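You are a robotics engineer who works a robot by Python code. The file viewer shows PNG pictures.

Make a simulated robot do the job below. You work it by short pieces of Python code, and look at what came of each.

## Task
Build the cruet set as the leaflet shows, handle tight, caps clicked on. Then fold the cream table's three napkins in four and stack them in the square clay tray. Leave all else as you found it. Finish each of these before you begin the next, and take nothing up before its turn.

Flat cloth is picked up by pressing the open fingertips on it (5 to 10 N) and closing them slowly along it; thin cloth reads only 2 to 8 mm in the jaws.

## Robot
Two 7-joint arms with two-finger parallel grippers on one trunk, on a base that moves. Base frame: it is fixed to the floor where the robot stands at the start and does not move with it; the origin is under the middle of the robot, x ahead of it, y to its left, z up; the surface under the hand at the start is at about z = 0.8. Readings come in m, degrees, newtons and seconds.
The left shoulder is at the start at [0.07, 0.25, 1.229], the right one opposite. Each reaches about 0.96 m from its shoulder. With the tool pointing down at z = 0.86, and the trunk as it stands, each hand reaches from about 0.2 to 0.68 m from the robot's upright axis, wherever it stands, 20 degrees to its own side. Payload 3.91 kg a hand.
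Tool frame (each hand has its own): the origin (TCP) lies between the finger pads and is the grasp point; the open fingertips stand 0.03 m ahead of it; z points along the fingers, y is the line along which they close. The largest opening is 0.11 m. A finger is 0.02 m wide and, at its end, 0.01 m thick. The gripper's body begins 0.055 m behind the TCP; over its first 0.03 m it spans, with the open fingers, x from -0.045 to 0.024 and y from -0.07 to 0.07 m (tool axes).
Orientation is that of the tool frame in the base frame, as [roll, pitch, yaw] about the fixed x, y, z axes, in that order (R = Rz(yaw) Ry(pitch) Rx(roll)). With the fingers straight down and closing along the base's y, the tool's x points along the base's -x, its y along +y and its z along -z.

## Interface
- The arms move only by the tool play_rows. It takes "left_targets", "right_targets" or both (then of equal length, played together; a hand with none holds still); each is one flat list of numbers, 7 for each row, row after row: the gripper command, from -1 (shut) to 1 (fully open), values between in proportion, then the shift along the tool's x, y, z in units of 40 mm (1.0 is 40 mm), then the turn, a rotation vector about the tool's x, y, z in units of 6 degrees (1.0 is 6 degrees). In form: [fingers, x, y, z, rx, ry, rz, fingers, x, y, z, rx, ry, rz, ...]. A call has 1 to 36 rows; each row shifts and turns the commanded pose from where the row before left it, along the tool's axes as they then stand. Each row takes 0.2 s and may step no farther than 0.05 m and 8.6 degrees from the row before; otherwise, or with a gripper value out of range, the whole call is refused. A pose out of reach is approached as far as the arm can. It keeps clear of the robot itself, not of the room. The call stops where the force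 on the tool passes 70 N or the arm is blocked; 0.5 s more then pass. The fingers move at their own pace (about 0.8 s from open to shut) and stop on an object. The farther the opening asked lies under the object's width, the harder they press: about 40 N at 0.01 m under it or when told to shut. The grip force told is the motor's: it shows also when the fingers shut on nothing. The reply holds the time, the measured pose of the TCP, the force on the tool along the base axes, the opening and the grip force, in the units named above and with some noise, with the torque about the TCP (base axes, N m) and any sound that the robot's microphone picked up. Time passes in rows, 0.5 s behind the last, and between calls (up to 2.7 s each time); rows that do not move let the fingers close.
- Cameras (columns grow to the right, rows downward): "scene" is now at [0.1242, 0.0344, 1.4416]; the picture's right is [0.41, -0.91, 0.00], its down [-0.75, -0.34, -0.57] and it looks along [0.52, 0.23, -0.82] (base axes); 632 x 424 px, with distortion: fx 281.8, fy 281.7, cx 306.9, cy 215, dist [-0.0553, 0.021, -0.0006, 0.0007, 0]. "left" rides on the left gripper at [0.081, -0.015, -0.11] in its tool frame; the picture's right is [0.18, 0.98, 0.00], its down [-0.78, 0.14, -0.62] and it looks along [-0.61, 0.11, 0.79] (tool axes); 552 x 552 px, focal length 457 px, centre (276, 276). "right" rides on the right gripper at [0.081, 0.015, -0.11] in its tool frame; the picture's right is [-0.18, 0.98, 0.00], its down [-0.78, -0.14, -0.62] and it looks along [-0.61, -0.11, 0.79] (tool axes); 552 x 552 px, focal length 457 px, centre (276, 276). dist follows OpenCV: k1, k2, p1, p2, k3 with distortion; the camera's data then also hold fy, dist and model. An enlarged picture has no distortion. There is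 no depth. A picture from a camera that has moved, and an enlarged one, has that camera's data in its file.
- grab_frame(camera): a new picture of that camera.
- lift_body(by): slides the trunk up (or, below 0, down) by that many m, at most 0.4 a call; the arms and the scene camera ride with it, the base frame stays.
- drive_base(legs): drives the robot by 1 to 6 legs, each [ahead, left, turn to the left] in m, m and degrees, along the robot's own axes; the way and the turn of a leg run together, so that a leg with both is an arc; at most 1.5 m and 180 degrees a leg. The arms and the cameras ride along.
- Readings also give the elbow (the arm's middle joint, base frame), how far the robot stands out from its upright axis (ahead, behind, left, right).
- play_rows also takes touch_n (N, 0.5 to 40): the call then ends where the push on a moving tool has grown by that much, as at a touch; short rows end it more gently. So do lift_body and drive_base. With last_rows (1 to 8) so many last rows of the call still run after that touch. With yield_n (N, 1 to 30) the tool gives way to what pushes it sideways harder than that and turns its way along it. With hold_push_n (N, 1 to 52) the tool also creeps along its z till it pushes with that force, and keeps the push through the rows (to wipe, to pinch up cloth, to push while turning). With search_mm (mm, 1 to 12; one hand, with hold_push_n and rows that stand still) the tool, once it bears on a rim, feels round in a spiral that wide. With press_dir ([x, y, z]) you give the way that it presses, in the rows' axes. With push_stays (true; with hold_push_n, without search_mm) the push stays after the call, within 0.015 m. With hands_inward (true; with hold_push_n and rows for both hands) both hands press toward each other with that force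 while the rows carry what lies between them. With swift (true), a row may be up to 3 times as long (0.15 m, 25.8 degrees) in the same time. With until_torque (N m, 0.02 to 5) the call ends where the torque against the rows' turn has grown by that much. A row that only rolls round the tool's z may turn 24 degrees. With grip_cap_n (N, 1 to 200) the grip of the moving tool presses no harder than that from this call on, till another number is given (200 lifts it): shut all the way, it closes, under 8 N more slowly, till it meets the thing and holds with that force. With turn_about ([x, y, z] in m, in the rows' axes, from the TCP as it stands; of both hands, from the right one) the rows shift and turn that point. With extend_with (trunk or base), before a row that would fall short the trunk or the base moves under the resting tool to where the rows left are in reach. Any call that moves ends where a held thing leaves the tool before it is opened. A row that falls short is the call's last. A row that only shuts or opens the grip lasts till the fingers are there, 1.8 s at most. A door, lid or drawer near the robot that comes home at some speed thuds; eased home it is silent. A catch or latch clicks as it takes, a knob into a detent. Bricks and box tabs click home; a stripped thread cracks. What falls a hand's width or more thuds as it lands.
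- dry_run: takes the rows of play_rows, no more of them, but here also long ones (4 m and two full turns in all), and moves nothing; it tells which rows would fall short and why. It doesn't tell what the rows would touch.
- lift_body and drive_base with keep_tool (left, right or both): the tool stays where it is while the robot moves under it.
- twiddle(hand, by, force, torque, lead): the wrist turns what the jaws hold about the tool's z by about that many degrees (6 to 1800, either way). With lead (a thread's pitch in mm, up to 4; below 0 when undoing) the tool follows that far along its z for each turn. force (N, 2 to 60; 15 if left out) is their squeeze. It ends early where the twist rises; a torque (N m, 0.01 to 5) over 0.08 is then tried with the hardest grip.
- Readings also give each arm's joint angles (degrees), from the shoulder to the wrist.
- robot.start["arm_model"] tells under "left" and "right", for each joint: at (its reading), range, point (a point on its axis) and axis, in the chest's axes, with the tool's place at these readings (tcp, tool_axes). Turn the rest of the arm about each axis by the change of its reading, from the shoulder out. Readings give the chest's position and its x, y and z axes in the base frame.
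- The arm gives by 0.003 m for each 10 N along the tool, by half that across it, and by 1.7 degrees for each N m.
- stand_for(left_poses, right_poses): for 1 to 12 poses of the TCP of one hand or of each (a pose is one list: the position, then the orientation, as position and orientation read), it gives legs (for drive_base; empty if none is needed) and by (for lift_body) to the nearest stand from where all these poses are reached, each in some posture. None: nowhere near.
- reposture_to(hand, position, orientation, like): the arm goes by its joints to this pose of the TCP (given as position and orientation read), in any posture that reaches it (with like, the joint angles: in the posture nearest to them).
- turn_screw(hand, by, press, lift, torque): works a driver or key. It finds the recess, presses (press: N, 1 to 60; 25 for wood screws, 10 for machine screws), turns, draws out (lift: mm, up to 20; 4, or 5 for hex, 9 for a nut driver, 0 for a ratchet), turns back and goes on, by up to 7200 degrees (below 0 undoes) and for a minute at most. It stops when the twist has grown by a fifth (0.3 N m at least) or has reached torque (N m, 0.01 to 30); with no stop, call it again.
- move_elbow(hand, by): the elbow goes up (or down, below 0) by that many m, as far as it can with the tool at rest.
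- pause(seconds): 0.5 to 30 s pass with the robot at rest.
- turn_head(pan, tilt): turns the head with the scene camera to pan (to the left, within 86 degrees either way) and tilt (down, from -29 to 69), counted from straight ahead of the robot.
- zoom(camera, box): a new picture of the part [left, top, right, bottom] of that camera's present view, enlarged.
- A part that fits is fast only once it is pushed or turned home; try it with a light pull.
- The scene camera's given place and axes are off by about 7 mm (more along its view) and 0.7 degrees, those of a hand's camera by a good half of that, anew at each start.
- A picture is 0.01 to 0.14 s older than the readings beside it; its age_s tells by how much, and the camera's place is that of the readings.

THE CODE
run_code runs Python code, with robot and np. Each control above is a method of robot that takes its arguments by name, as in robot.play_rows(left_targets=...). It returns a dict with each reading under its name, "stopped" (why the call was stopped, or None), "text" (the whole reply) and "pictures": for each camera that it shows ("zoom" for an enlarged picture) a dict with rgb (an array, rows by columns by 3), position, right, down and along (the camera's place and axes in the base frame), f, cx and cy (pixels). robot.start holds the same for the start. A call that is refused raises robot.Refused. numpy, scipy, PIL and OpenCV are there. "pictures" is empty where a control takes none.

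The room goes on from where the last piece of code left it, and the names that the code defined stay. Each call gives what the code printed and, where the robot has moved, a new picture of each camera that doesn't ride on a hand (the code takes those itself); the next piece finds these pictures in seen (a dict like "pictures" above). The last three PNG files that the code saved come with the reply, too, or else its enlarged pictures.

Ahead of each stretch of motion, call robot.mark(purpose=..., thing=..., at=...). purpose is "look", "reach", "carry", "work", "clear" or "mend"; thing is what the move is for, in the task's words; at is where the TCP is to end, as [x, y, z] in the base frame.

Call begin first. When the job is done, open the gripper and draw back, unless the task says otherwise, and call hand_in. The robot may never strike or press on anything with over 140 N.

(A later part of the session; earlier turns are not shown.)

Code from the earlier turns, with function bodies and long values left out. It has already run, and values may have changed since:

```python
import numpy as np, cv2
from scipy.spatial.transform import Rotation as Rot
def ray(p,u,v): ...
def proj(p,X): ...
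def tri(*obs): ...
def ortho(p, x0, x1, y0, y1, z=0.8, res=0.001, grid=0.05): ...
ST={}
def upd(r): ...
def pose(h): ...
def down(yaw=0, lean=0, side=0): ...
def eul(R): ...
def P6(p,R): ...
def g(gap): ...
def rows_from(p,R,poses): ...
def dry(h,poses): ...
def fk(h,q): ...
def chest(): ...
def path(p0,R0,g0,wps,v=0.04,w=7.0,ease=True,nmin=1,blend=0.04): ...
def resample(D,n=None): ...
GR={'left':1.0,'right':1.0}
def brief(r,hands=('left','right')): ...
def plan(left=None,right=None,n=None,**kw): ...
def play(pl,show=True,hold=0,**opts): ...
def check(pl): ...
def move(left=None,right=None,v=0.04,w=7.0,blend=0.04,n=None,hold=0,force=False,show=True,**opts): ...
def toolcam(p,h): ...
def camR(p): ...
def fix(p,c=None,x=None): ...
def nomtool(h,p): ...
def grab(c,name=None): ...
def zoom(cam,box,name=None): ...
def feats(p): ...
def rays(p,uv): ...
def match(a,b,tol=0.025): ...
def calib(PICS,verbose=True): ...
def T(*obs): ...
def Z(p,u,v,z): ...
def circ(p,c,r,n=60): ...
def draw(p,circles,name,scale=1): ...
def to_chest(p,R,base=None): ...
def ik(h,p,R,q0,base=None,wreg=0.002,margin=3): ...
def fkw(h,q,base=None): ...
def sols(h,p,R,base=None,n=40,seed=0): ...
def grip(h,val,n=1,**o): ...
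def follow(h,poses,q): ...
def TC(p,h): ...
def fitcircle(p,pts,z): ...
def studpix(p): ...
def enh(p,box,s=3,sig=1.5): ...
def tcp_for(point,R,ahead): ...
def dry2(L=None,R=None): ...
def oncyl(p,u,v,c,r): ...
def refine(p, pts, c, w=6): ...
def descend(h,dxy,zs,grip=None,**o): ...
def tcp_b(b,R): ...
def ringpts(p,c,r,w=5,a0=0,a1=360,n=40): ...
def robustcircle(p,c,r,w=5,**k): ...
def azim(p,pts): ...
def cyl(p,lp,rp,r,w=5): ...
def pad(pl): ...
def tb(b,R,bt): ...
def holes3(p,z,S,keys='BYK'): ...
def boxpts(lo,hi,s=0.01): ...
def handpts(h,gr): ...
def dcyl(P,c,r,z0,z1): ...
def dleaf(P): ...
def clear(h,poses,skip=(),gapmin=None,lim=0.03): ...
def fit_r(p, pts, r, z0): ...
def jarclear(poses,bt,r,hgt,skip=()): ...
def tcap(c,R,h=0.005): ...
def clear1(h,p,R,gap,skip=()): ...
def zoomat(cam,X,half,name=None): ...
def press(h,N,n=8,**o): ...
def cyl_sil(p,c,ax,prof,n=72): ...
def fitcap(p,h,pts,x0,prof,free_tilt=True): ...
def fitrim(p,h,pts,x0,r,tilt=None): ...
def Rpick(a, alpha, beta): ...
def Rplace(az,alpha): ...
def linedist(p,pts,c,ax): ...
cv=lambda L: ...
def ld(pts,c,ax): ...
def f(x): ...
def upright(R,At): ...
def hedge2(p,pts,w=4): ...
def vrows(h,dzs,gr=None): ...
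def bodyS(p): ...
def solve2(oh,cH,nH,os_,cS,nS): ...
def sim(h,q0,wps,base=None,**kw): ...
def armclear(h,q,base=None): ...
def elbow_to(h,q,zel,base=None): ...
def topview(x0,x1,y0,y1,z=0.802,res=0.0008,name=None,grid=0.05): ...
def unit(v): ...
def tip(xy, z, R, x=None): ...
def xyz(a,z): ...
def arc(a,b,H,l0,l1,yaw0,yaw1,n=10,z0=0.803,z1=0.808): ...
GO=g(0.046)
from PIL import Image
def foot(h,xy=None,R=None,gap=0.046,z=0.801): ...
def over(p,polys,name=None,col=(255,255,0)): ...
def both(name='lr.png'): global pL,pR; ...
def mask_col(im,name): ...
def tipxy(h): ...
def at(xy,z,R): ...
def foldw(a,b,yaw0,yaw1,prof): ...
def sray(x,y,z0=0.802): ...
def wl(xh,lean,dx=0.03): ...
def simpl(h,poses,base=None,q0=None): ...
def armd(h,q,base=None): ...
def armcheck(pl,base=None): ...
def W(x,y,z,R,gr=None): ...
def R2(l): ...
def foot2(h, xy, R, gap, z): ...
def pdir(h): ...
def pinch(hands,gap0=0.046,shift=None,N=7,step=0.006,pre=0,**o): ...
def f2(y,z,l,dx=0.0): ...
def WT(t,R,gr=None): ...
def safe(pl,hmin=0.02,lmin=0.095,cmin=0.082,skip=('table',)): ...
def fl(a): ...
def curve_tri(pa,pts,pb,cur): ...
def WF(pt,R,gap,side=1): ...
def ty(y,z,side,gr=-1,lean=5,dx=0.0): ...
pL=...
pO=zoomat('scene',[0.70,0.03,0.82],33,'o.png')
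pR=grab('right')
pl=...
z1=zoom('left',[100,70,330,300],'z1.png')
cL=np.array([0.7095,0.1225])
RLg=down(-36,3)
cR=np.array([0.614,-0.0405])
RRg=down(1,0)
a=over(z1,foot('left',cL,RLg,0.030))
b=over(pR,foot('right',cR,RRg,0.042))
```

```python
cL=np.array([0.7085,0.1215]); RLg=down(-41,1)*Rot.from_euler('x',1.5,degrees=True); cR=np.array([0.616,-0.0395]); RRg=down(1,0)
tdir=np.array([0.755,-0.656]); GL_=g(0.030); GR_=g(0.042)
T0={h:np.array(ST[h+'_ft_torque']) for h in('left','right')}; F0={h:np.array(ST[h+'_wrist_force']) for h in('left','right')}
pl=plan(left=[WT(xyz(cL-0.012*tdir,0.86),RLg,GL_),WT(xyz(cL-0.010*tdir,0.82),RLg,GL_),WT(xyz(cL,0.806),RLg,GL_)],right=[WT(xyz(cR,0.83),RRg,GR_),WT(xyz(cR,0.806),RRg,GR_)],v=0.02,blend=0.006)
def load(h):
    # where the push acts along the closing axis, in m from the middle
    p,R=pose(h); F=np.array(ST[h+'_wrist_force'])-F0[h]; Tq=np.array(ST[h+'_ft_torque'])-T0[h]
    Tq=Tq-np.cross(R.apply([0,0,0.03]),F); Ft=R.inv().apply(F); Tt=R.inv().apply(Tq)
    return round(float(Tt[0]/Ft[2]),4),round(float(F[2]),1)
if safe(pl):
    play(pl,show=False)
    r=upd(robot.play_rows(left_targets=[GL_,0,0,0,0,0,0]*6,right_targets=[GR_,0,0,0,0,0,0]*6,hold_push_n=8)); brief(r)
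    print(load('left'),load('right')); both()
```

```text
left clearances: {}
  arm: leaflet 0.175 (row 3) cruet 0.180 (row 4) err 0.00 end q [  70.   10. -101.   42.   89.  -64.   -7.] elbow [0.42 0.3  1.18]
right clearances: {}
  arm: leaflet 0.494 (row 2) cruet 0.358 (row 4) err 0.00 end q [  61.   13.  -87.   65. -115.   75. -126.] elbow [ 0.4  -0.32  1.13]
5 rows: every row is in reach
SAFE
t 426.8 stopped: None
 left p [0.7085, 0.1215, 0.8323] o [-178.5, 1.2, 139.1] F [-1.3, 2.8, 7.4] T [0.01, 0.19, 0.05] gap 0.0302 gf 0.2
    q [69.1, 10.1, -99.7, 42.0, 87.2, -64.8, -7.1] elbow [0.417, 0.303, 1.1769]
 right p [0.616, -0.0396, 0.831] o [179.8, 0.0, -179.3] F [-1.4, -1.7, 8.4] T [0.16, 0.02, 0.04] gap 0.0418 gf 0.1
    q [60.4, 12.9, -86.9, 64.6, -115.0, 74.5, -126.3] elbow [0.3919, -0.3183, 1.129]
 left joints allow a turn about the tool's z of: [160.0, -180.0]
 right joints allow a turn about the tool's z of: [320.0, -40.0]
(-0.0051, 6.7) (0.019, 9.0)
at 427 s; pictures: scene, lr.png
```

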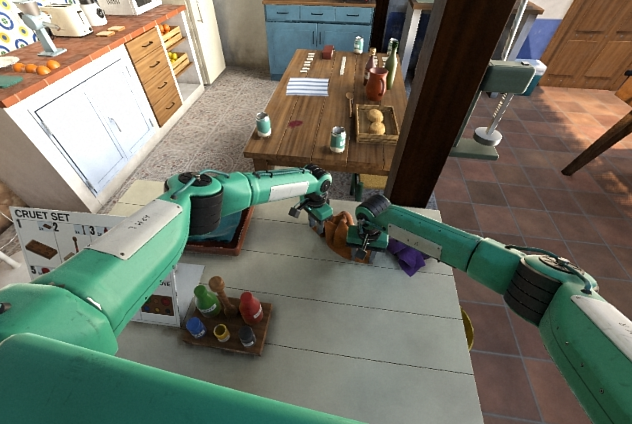

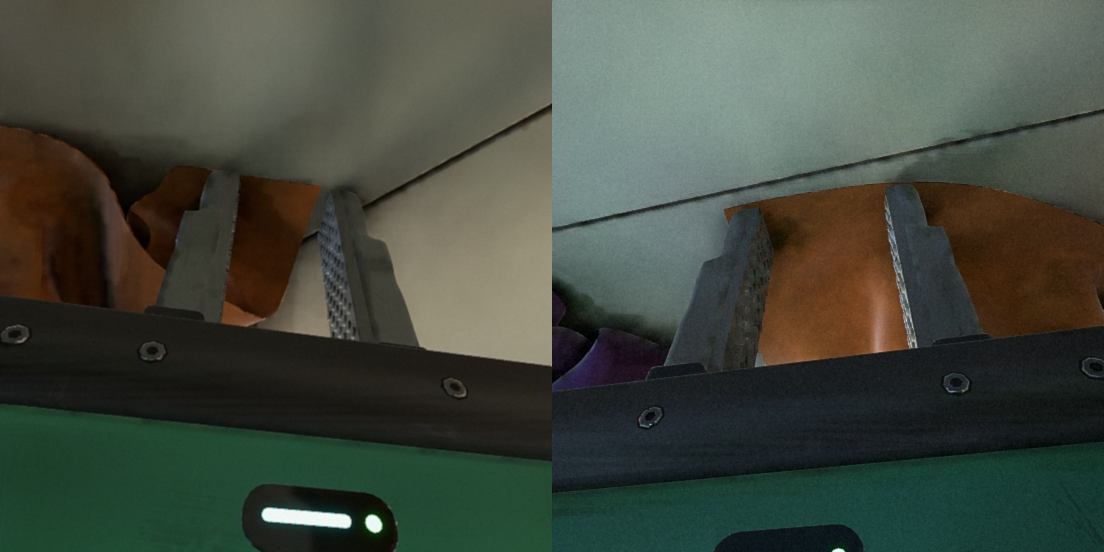

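```python
robot.mark(purpose='work',thing='orange napkin, pinch two corners',at=[0.616,-0.0395,0.831])
rl=sum([[g(x),0,0,0,rx/6,0,0] for x,rx in zip((0.030,0.026,0.022,0.018,0.014,0.010,0.0),(0.2,0.2,0.25,0.3,0.3,0.2,0.2))],[])+[-1,0,0,0,0,0,0]*2
rr=sum([[g(x),0,0.0005/0.04,0,rx/6,0,0] for x,rx in zip((0.042,0.036,0.030,0.024,0.018,0.011,0.0),(-0.35,0,0,0,0,0,0))],[])+[-1,0,0,0,0,0,0]*2
r=upd(robot.play_rows(left_targets=rl,right_targets=rr,hold_push_n=8)); GR['left']=GR['right']=-1; brief(r); both()
z1=zoom('left',[170,100,390,320],'z1.png')
```

```text
t 428.8 stopped: None
 left p [0.7089, 0.1207, 0.8325] o [-177.0, 1.4, 139.1] F [0.6, 0.8, 8.5] T [-0.06, 0.11, 0.0] gap 0.0026 gf 6.0
    q [68.7, 10.1, -98.7, 41.3, 88.2, -65.1, -8.5] elbow [0.4171, 0.3029, 1.1749]
 right p [0.6163, -0.0368, 0.8308] o [179.8, 0.1, -179.4] F [-0.8, -1.8, 8.2] T [0.01, 0.04, 0.01] gap 0.0023 gf 7.5
    q [60.5, 12.6, -87.0, 64.5, -115.0, 74.5, -126.0] elbow [0.3919, -0.316, 1.1292]
 left joints allow a turn about the tool's z of: [160.0, -180.0]
 right joints allow a turn about the tool's z of: [320.0, -40.0]
at 429 s; pictures: scene, lr.png, z1.png
```

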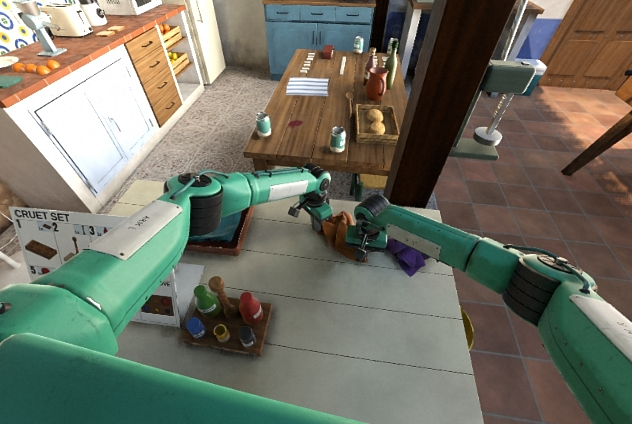

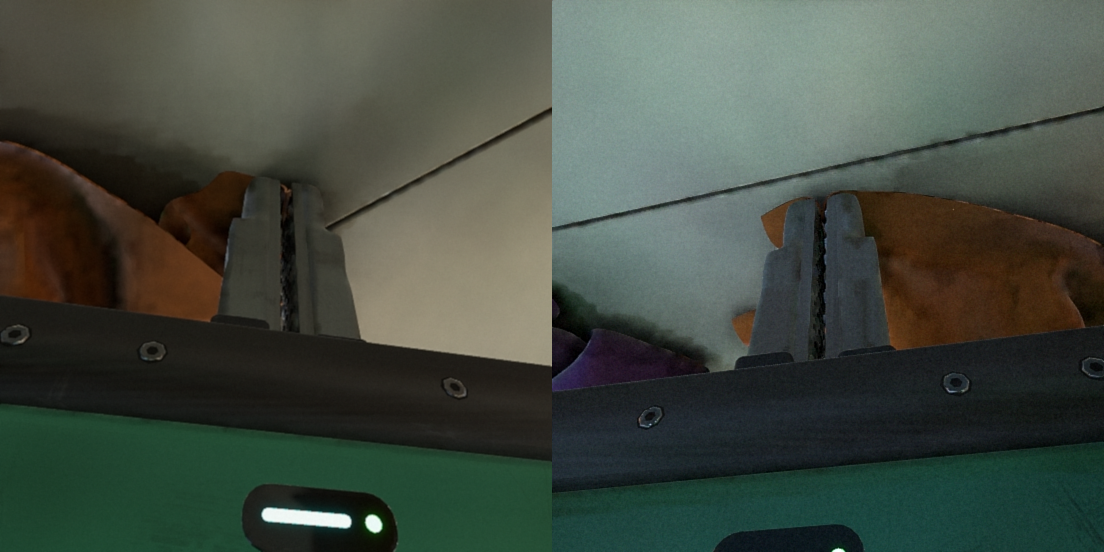

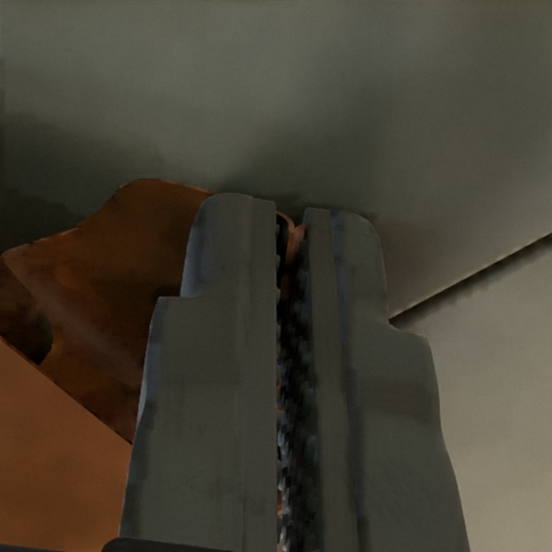

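```python
for sd,ln in((0,0),(15,15),(25,25)):
    def RLh(s): return Rot.from_euler('y',-s,degrees=True)*down(-87,0)
    WL=[WT((0.69,0.123,0.88),down(-50,0),-1),WT((0.56,0.11,1.07),Rot.from_euler('y',-sd*0.6,degrees=True)*down(-78,0),-1),WT((0.40,0.058,1.15),RLh(sd),-1)]
    WR=[WT((0.608,-0.05,0.88),down(1,0),-1),WT((0.54,-0.125,1.07),down(2,ln*0.6),-1),WT((0.41,-0.195,1.15),down(3,ln),-1)]
    pl=plan(left=WL,right=WR,v=0.032,blend=0.04); print(sd); ok=safe(pl)
```

```text
0
left clearances: {}
  arm: leaflet 0.178 (row 1) cruet 0.177 (row 0) err 0.00 end q [ 99.  29. -92. 123.  98. -88.   6.] elbow [0.4  0.43 1.38]
right clearances: {}
  arm: leaflet 0.493 (row 0) cruet 0.357 (row 0) err 0.00 end q [  80.   50.  -70.  129.  -87.  104. -104.] elbow [ 0.32 -0.54  1.28]
18 rows: every row is in reach
SAFE
15
left clearances: {}
  arm: leaflet 0.178 (row 1) cruet 0.176 (row 0) err 0.00 end q [102.  28. -94. 132.  84. -87.  16.] elbow [0.4  0.42 1.4 ]
right clearances: {}
  arm: leaflet 0.493 (row 0) cruet 0.357 (row 0) err 0.00 end q [  81.   53.  -71.  138. -100.  100. -100.] elbow [ 0.3  -0.56  1.28]
19 rows: every row is in reach
SAFE
25
left clearances: {}
  arm: leaflet 0.178 (row 1) cruet 0.176 (row 0) err 0.00 end q [103.  27. -96. 137.  74. -90.  24.] elbow [0.41 0.41 1.4 ]
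right clearances: {}
  arm: leaflet 0.493 (row 0) cruet 0.357 (row 0) err 0.30 end q [  81.   54.  -73.  144. -111.   97.  -97.] elbow [ 0.3  -0.56  1.29]
19 rows: every row is in reach
SAFE
at 429 s; pictures: scene
```

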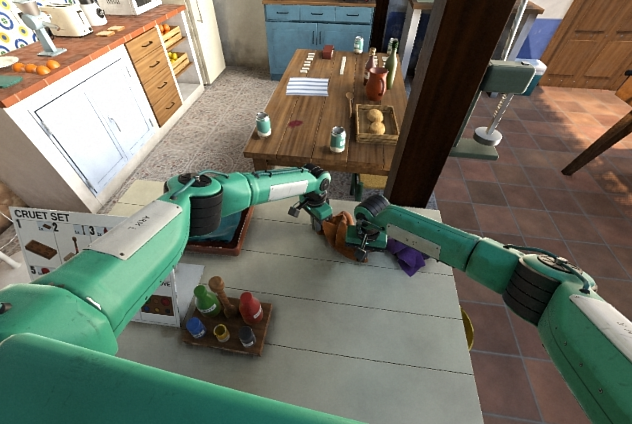

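```python
WL=[WT((0.69,0.123,0.88),down(-50,0),-1),WT((0.55,0.11,1.07),down(-78,0),-1),WT((0.375,0.058,1.155),down(-87,0),-1)]
WR=[WT((0.608,-0.05,0.88),down(1,0),-1),WT((0.53,-0.12,1.07),down(2,0),-1),WT((0.385,-0.190,1.155),down(3,0),-1)]
pl=plan(left=WL,right=WR,v=0.032,blend=0.04)
if safe(pl):
    robot.mark(purpose='work',thing='orange napkin, lift and spread',at=fl(pl['left'][-1][0]))
    play(pl); both(); pz=zoomat('scene',[0.38,-0.07,1.0],110,'z.png')
```

```text
left clearances: {}
  arm: leaflet 0.178 (row 1) cruet 0.176 (row 0) err 0.00 end q [100.  29. -91. 127.  99. -88.  10.] elbow [0.4  0.43 1.39]
right clearances: {}
  arm: leaflet 0.493 (row 0) cruet 0.357 (row 0) err 0.00 end q [  81.   50.  -69.  133.  -85.  104. -100.] elbow [ 0.32 -0.54  1.28]
19 rows: every row is in reach
SAFE
t 433.7 stopped: None
 left p [0.3758, 0.0581, 1.1827] o [-179.8, -0.1, 92.9] F [0.5, 0.3, 0.8] T [-0.07, 0.07, 0.0] gap 0.0023 gf 5.1
    q [99.7, 28.9, -90.6, 126.9, 99.2, -88.2, 10.7] elbow [0.4021, 0.428, 1.3831]
 right p [0.3868, -0.1911, 1.1813] o [179.6, -0.3, -176.7] F [-0.4, -0.1, -0.6] T [0.04, -0.05, 0.01] gap 0.0023 gf 7.7
    q [83.2, 51.2, -72.8, 133.3, -84.7, 101.2, -101.2] elbow [0.313, -0.5481, 1.297]
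 left joints allow a turn about the tool's z of: [180.0, -210.0]
 right joints allow a turn about the tool's z of: [270.0, -70.0]
at 436 s; pictures: scene, lr.png, z.png
```

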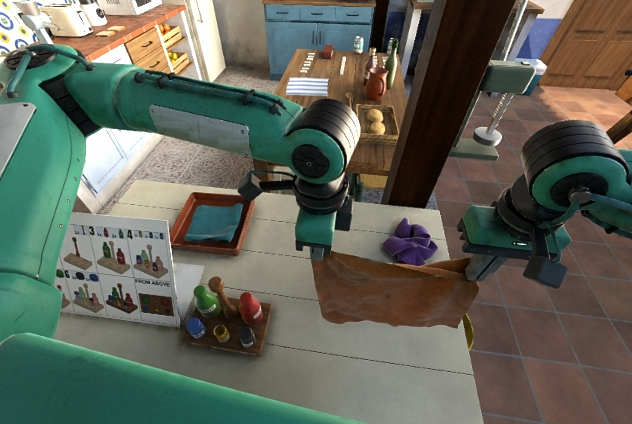

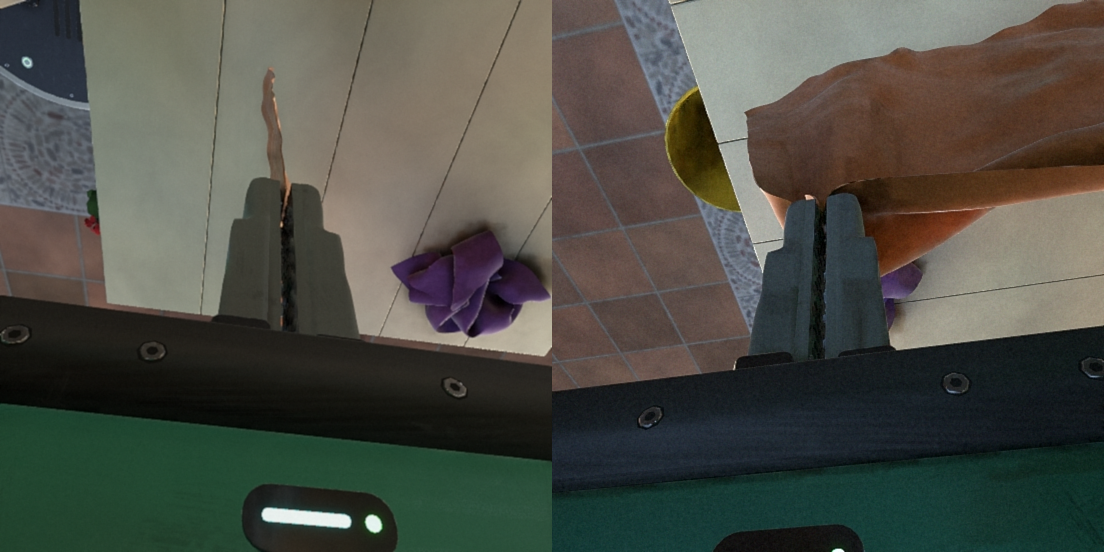

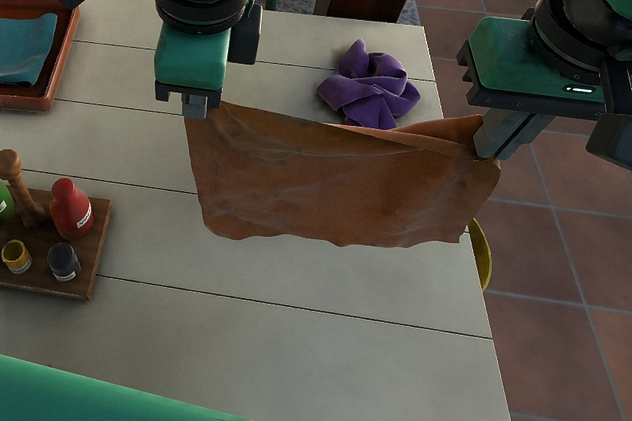

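```python
z2=zoom('right',[150,0,552,402],'z2.png')
print('BR',T((pz,459,242),(pR,194,112)),T((pz,470,222),(pR,194,112)))
print('BL',T((pz,204,225),(pL,270,68)))
for zz in(0.82,0.83,0.84,0.85): print(zz,Z(pz,204,225,zz),Z(pz,330,240,zz),Z(pz,459,242,zz))
print(tipxy('left'),tipxy('right'))
```

```text
BR (array([ 0.4239, -0.2662,  0.8923]), [0.001, 0.001]) (array([ 0.4   , -0.2427,  0.9869]), [0.0046, 0.0046])
BL (array([0.3712, 0.0435, 0.9085]), [0.0003, 0.0003])
0.82 [0.4065 0.0474 0.82  ] [ 0.4226 -0.1259  0.82  ] [ 0.4571 -0.2983  0.82  ]
0.83 [0.4025 0.0469 0.83  ] [ 0.4183 -0.1239  0.83  ] [ 0.4524 -0.2939  0.83  ]
0.84 [0.3984 0.0465 0.84  ] [ 0.4141 -0.1219  0.84  ] [ 0.4477 -0.2895  0.84  ]
0.85 [0.3944 0.0461 0.85  ] [ 0.4099 -0.1199  0.85  ] [ 0.443  -0.2852  0.85  ]
[0.3757 0.0581 1.1527] [ 0.3866 -0.1909  1.1513]
at 436 s; pictures: z2.png
```

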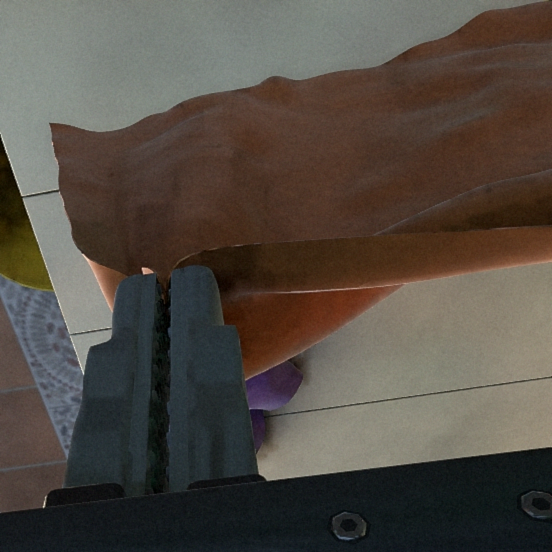

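```python
def two(xz,tl=0,tr=0,D=0.251,yc=0.056):
    L=[];R_=[]
    for k,(x,z) in enumerate(xz):
        a=tl[k] if np.ndim(tl) else tl; b=tr[k] if np.ndim(tr) else tr; y=yc+(x-0.376)*0.05
        L.append(WT((x,y,z),Rot.from_euler('y',-a,degrees=True)*down(-87,0),-1)); R_.append(WT((x+0.0,y-D,z),down(3,b),-1))
    return L,R_
L_,R_=two([(0.362,1.10),(0.378,1.065),(0.44,1.015),(0.525,0.945)])
pl=plan(left=L_,right=R_,v=0.022,blend=0.012)
if safe(pl):
    robot.mark(purpose='work',thing='orange napkin, first fold',at=[0.39,0.056,0.83])
    play(pl); both(); pz,im=topview(0.25,0.7,-0.35,0.2,res=0.0006,name='top.png')
```

```text
left clearances: {}
  arm: leaflet 0.215 (row 14) cruet 0.240 (row 14) err 0.00 end q [  82.   25. -104.   98.   80.  -74.  -12.] elbow [0.41 0.4  1.27]
right clearances: {}
  arm: leaflet 0.629 (row 14) cruet 0.484 (row 14) err 0.00 end q [  68.   42.  -85.  104. -108.   84. -121.] elbow [ 0.34 -0.5   1.21]
15 rows: every row is in reach
SAFE
t 439.5 stopped: None
 left p [0.5244, 0.0644, 0.9742] o [-179.8, -0.2, 93.0] F [0.5, 0.5, 0.6] T [-0.08, 0.07, 0.0] gap 0.0023 gf 4.9
    q [83.1, 25.1, -104.3, 99.0, 80.7, -74.2, -11.1] elbow [0.415, 0.404, 1.2711]
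 right p [0.5247, -0.1881, 0.9759] o [179.9, 0.1, -177.2] F [-0.1, -0.7, -0.7] T [0.09, -0.01, 0.01] gap 0.0023 gf 7.8
    q [67.9, 42.9, -84.6, 105.4, -108.4, 84.7, -120.1] elbow [0.3329, -0.506, 1.208]
 left joints allow a turn about the tool's z of: [160.0, -190.0]
 right joints allow a turn about the tool's z of: [310.0, -50.0]
at 440 s; pictures: scene, lr.png, top.png
```

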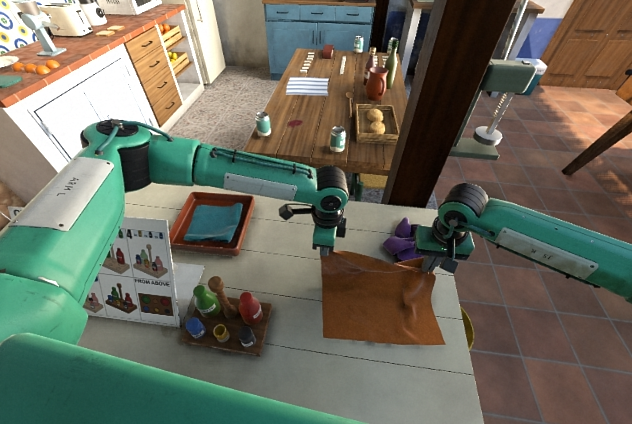

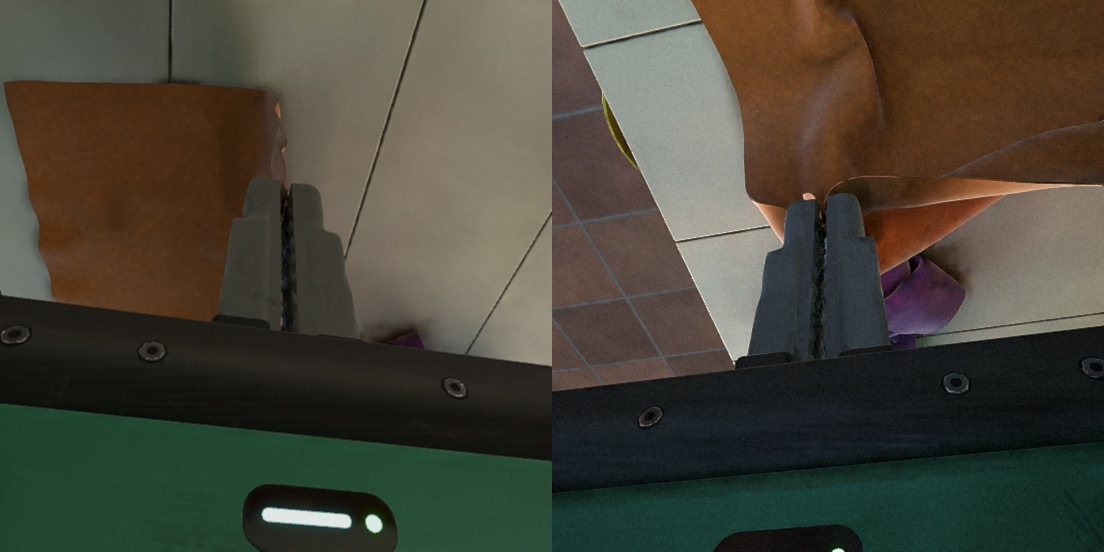

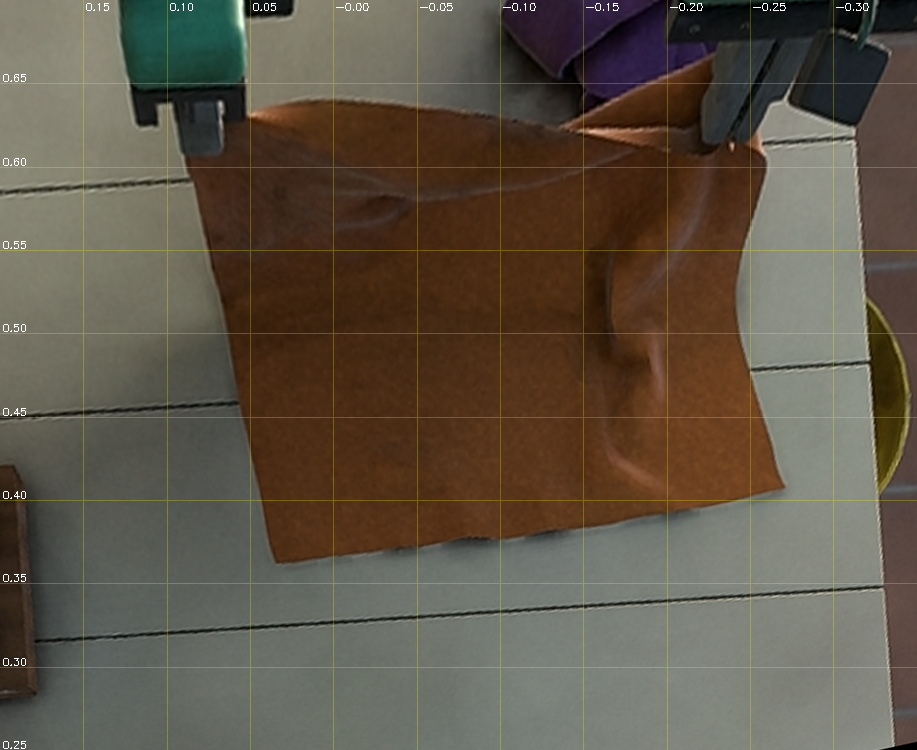

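```python
def RLt(t,yaw=8): return Rot.from_euler('z',yaw,degrees=True)*Rot.from_euler('y',-t,degrees=True)*down(-90,0)
L_=[WT((0.472,0.046,0.890),RLt(15,6),-1),WT((0.420,0.035,0.840),RLt(32),-1)]
R_=[WT((0.486,-0.204,0.890),down(6,0),-1),WT((0.438,-0.2135,0.840),down(7,0),-1)]
pl=plan(left=L_,right=R_,v=0.02,blend=0.01)
if safe(pl):
    play(pl); both(); pz,im=topview(0.25,0.7,-0.35,0.2,z=0.806,res=0.0006,name='top.png')
```

```text
left clearances: {}
  arm: leaflet 0.151 (row 9) cruet 0.123 (row 9) err 0.00 end q [  68.   16. -119.  114.   26.  -86.   34.] elbow [0.41 0.35 1.17]
right clearances: {}
  arm: leaflet 0.631 (row 0) cruet 0.446 (row 9) err 0.00 end q [  57.   48.  -91.  111. -121.   75. -119.] elbow [ 0.29 -0.53  1.17]
10 rows: every row is in reach
SAFE
t 442.2 stopped: None
 left p [0.4048, 0.0318, 0.8658] o [148.0, 0.4, 98.3] F [0.8, 0.6, 0.8] T [-0.08, 0.13, -0.01] gap 0.0023 gf 4.2
    q [69.0, 15.7, -120.1, 114.3, 26.5, -86.0, 35.7] elbow [0.408, 0.3429, 1.1731]
 right p [0.4376, -0.2144, 0.8698] o [-179.9, 0.0, -172.8] F [0.1, -0.5, -0.4] T [0.07, 0.02, 0.0] gap 0.0023 gf 7.3
    q [57.0, 48.5, -91.3, 111.7, -120.9, 74.8, -119.5] elbow [0.2829, -0.534, 1.1689]
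 left joints allow a turn about the tool's z of: [230.0, -230.0]
 right joints allow a turn about the tool's z of: [330.0, -60.0]
at 442 s; pictures: scene, lr.png, top.png
```

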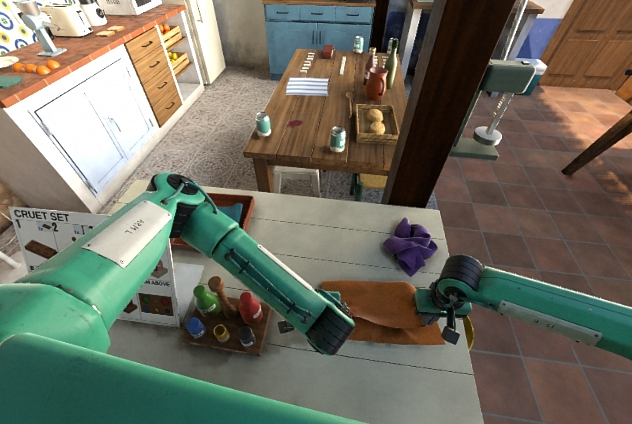

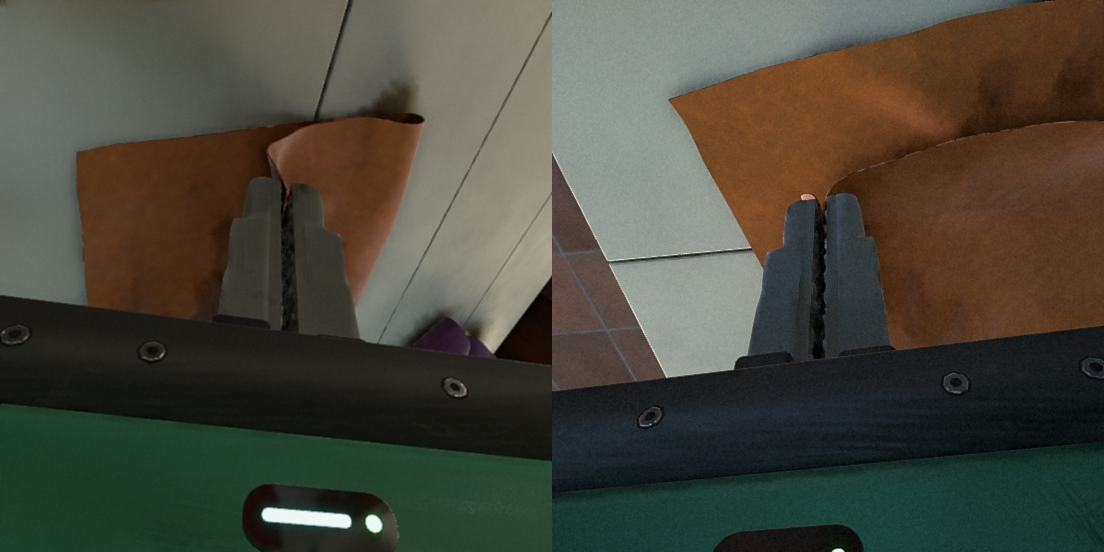

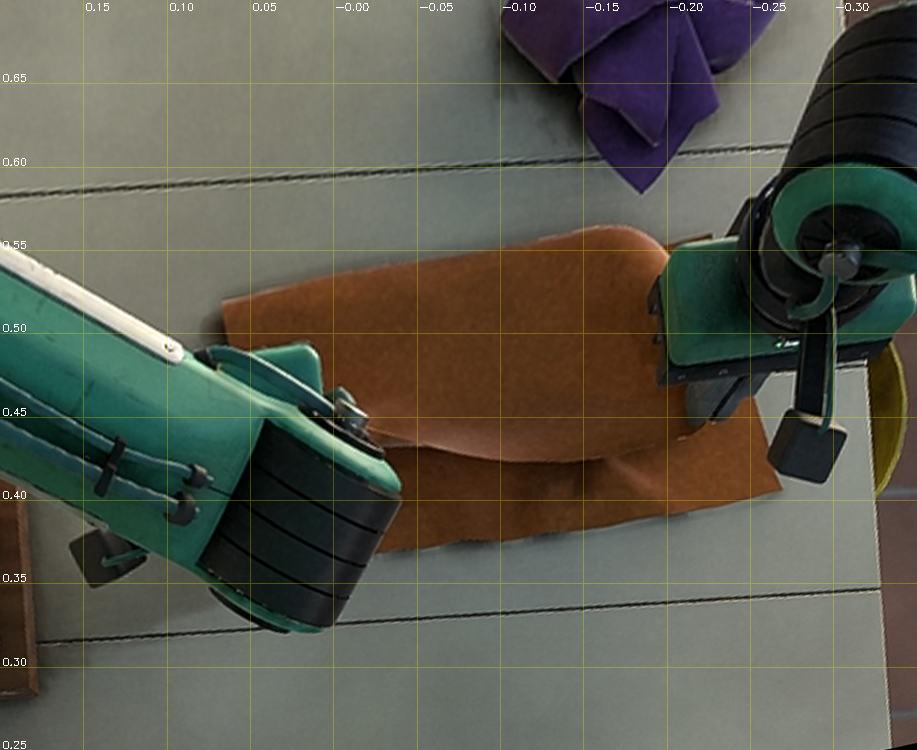

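```python
vd=np.array([0.99,0.14])
def lp(x,z,t,gr): return WT((x,0.029+(x-0.39)*0.16,z),RLt(t),gr)
Ls=[lp(0.411,0.833,26,-1),lp(0.401,0.824,20,-1),lp(0.393,0.816,14,-1),lp(0.388,0.810,8,-1),lp(0.386,0.807,6,-1),lp(0.382,0.8062,5,g(0.014)),lp(0.374,0.806,4,g(0.028)),lp(0.364,0.8055,3,g(0.032)),lp(0.354,0.8055,2,g(0.032)),lp(0.345,0.8055,2,g(0.032)),lp(0.340,0.815,2,g(0.032)),lp(0.342,0.84,2,g(0.032))]
Rs=[WT((x,-0.2175+(x-0.405)*0.12,z),down(8,0),-1) for x,z in((0.429,0.833),(0.419,0.824),(0.411,0.815),(0.406,0.808),(0.4045,0.8035))]
pl=pad({'left':Ls,'right':Rs})
if safe(pl):
    play(pl)
    r=upd(robot.play_rows(right_targets=[-1,0,0,0,0,0,0]*2+sum([[g(x),0,-0.005/0.04,0,0,0,0] for x in(0.012,0.022,0.032,0.043)],[])+[g(0.043),0,0,0,0,0,0],hold_push_n=3.5)); GR['right']=g(0.043); brief(r,['right'])
    both()
```

```text
left clearances: {}
  arm: leaflet 0.139 (row 9) cruet 0.113 (row 9) err 0.00 end q [  69.   20. -113.  115.   56.  -74.   22.] elbow [0.4  0.37 1.18]
right clearances: {}
  arm: leaflet 0.642 (row 0) cruet 0.437 (row 5) err 0.00 end q [  53.   49.  -94.  112. -126.   72. -118.] elbow [ 0.27 -0.54  1.15]
12 rows: every row is in reach
SAFE
t 445.1 stopped: None
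 left p [0.341, 0.0214, 0.8701] o [177.6, -0.2, 97.7] F [0.5, 0.4, 1.0] T [-0.04, 0.08, 0.0] gap 0.0325 gf 0.1
    q [69.1, 18.9, -113.2, 115.0, 55.8, -74.5, 23.3] elbow [0.404, 0.3638, 1.178]
 right p [0.4048, -0.2172, 0.8338] o [180.0, -0.1, -172.0] F [0.0, -0.3, -0.2] T [0.03, -0.01, 0.01] gap 0.0023 gf 7.5
    q [52.9, 49.1, -93.6, 112.4, -126.1, 71.6, -117.7] elbow [0.269, -0.5369, 1.154]
 left joints allow a turn about the tool's z of: [220.0, -220.0]
 right joints allow a turn about the tool's z of: [330.0, -60.0]
t 446.8 stopped: None
 right p [0.4081, -0.2367, 0.8314] o [180.0, -0.2, -172.1] F [0.0, 0.2, 2.0] T [0.12, 0.01, 0.0] gap 0.0429 gf 0.1
    q [52.9, 51.3, -93.5, 111.8, -125.2, 70.0, -120.2] elbow [0.26, -0.5478, 1.161]
 right joints allow a turn about the tool's z of: [340.0, -60.0]
at 447 s; pictures: scene, lr.png
```

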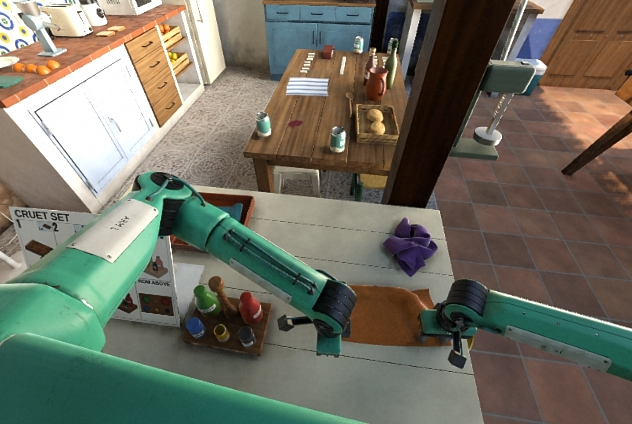

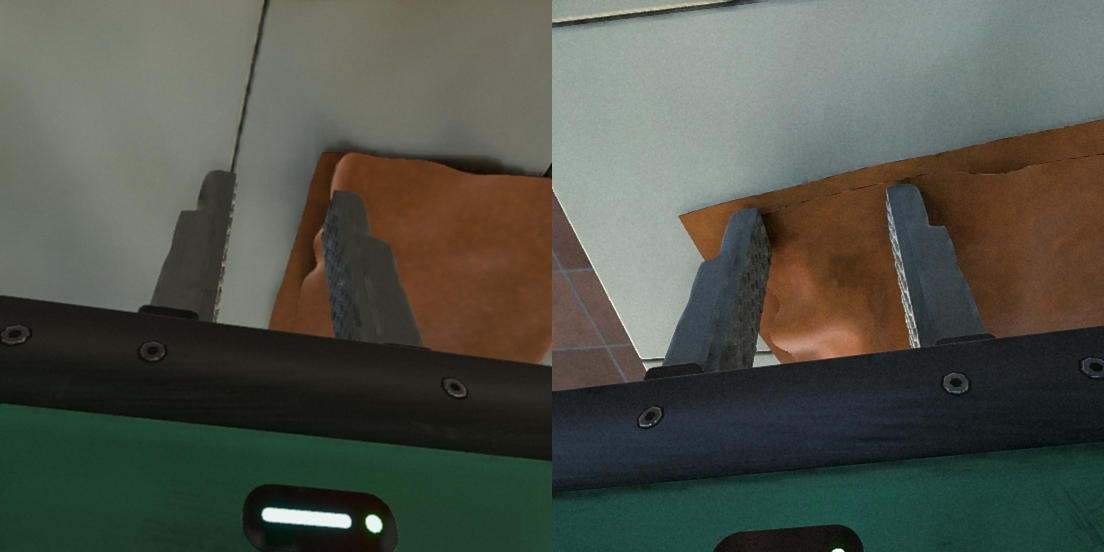

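```python
z1=zoom('left',[240,110,460,330],'z1.png')
print('NL',Z(pL,321,152,0.801),'NR',Z(pR,127,216,0.801))
pl=plan(left=[WT((0.36,0.04,0.88),down(-70,0),g(0.04)),WT((0.44,0.09,0.94),down(-5,0),g(0.05))],right=[WT((0.41,-0.238,0.83),down(8,0),g(0.046)),WT((0.50,-0.22,0.90),down(8,-10),g(0.055))],v=0.032,w=8,blend=0.015)
if safe(pl):
    robot.mark(purpose='clear',thing='orange napkin',at=fl(pl['left'][-1][0]))
    play(pl); both(); pz,im=topview(0.3,0.65,-0.33,0.12,z=0.804,res=0.0005,name='top.png')
```

```text
NL [0.3583 0.03   0.801 ] NR [ 0.4052 -0.2886  0.801 ]
left clearances: {}
  arm: leaflet 0.152 (row 0) cruet 0.143 (row 0) err 0.00 end q [ 72.  33. -95. 114.  70. -83.  78.] elbow [0.38 0.45 1.21]
right clearances: {}
  arm: leaflet 0.651 (row 10) cruet 0.457 (row 0) err 0.00 end q [  65.   43.  -87.   99. -103.   86. -132.] elbow [ 0.33 -0.51  1.19]
11 rows: every row is in reach
SAFE
t 449.6 stopped: None
 left p [0.4404, 0.0905, 0.9697] o [-179.8, -0.2, 175.0] F [0.7, 0.4, 0.6] T [-0.05, 0.1, 0.0] gap 0.0484 gf 0.0
    q [71.9, 33.1, -94.8, 114.7, 69.9, -83.1, 78.4] elbow [0.376, 0.454, 1.212]
 right p [0.5047, -0.219, 0.9289] o [-179.7, -10.0, -172.0] F [-0.2, -0.6, -0.4] T [0.05, -0.02, 0.01] gap 0.0551 gf 0.1
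    q [65.2, 43.7, -87.1, 100.0, -103.1, 85.8, -131.1] elbow [0.3241, -0.51, 1.195]
 left joints allow a turn about the tool's z of: [250.0, -100.0]
 right joints allow a turn about the tool's z of: [320.0, -40.0]
at 450 s; pictures: scene, z1.png, lr.png, top.png
```

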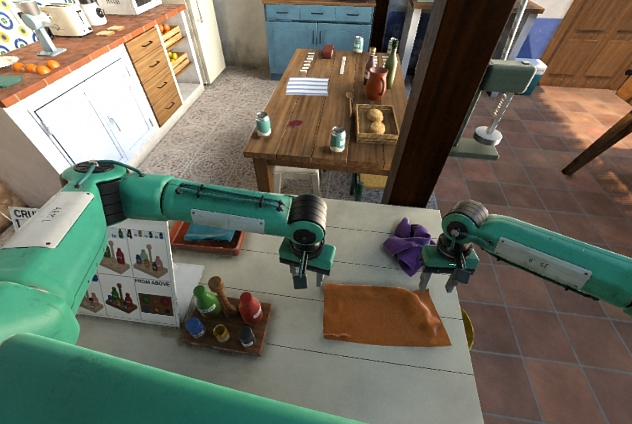

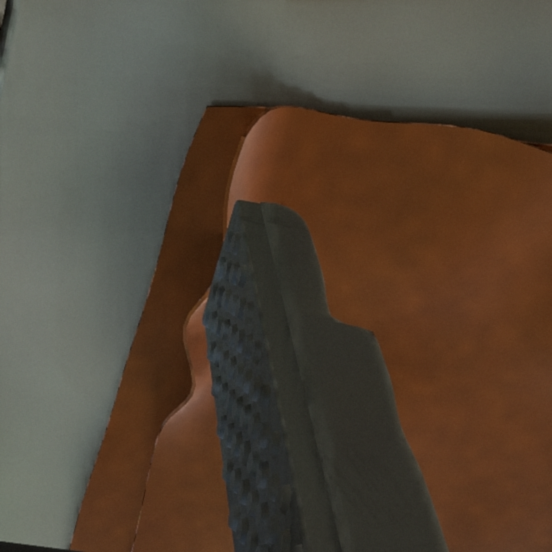

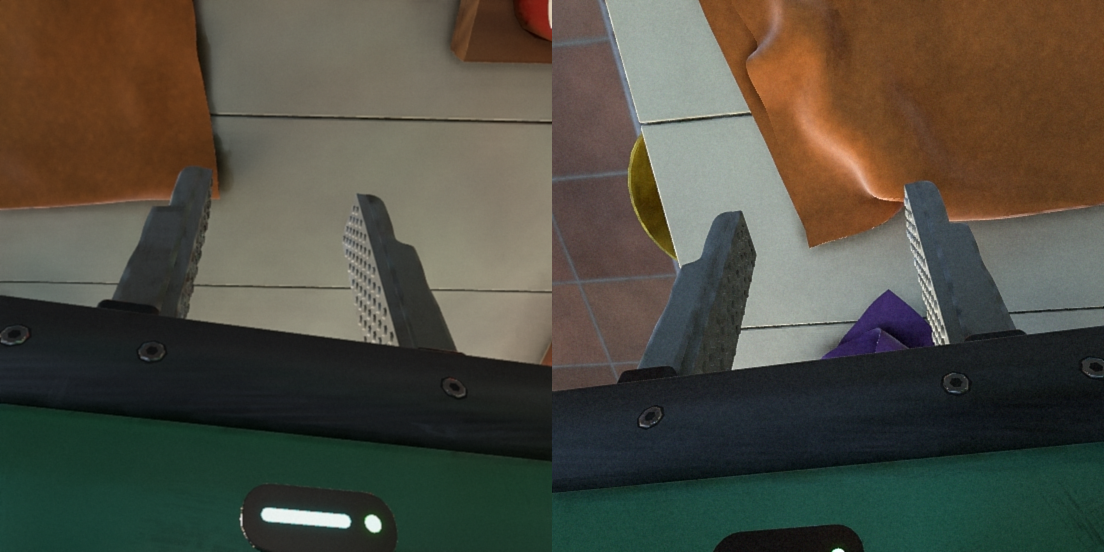

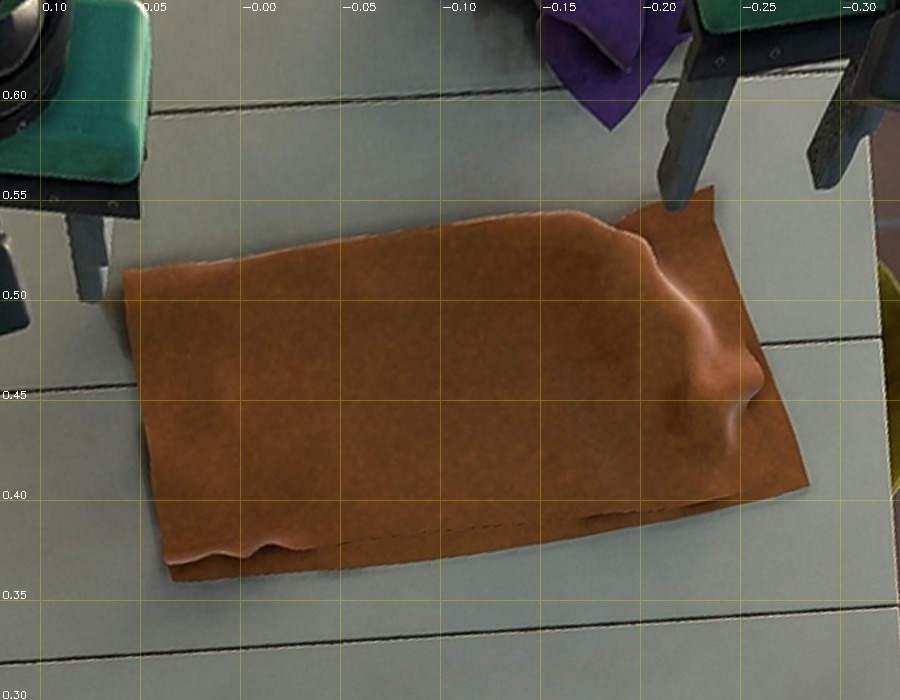

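```python
cS=np.array([0.5365,-0.193]); RSp=down(9,-5)
pl=plan(right=[WT(xyz(cS,0.84),RSp,g(0.053)),WT(xyz(cS,0.8065),RSp,g(0.053))],v=0.025,blend=0.008)
if safe(pl):
    robot.mark(purpose='work',thing='orange napkin, smooth the pleat',at=fl(pl['right'][-1][0]))
    play(pl,show=False)
    r=upd(robot.play_rows(right_targets=[g(0.053),0,0,0,0,0,0]*4+sum([[g(x),0,-0.004/0.04,0,0,0,0] for x in(0.061,0.069,0.077)],[])+[g(0.077),0,0,0,0,0,0],hold_push_n=5,press_dir=pdir('right'))); GR['right']=g(0.077); brief(r,['right'])
    pR=grab('right','r0.png')
    pl=plan(right=[WT((0.537,-0.203,0.835),down(9,-10),g(0.075)),WT((0.528,-0.10,0.85),down(9,-30),g(0.06))],v=0.03,blend=0.012)
    if safe(pl):
        robot.mark(purpose='reach',thing='orange napkin, middle of the fold',at=[0.535,-0.10,0.83])
        play(pl); both(); pz,im=topview(0.3,0.65,-0.33,0.12,z=0.804,res=0.0005,name='top.png')
```

```text
right clearances: {}
  arm: leaflet 0.626 (row 3) cruet 0.448 (row 4) err 0.00 end q [  60.   35.  -90.   86. -111.   75. -135.] elbow [ 0.34 -0.47  1.15]
5 rows: every row is in reach
SAFE
t 453.8 stopped: None
 right p [0.5409, -0.2041, 0.8313] o [180.0, -4.7, -171.1] F [-0.5, 0.8, 4.8] T [0.03, -0.06, 0.01] gap 0.0771 gf 0.1
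    q [59.2, 36.8, -89.7, 86.7, -111.2, 74.2, -135.9] elbow [0.3341, -0.4719, 1.1512]
 right joints allow a turn about the tool's z of: [340.0, -30.0]
right clearances: {}
  arm: leaflet 0.541 (row 5) cruet 0.406 (row 5) err 0.00 end q [  63.   17.  -88.   65.  -92.   97. -140.] elbow [ 0.4  -0.35  1.15]
6 rows: every row is in reach
SAFE
t 455.8 stopped: None
 right p [0.5434, -0.0982, 0.874] o [179.7, -30.4, -170.9] F [-0.1, -0.5, -0.2] T [0.01, 0.01, 0.0] gap 0.0589 gf 0.0
    q [63.4, 17.2, -88.1, 65.4, -91.1, 97.0, -139.7] elbow [0.3961, -0.347, 1.1479]
 right joints allow a turn about the tool's z of: [310.0, -30.0]
at 456 s; pictures: scene, r0.png, lr.png, top.png
```

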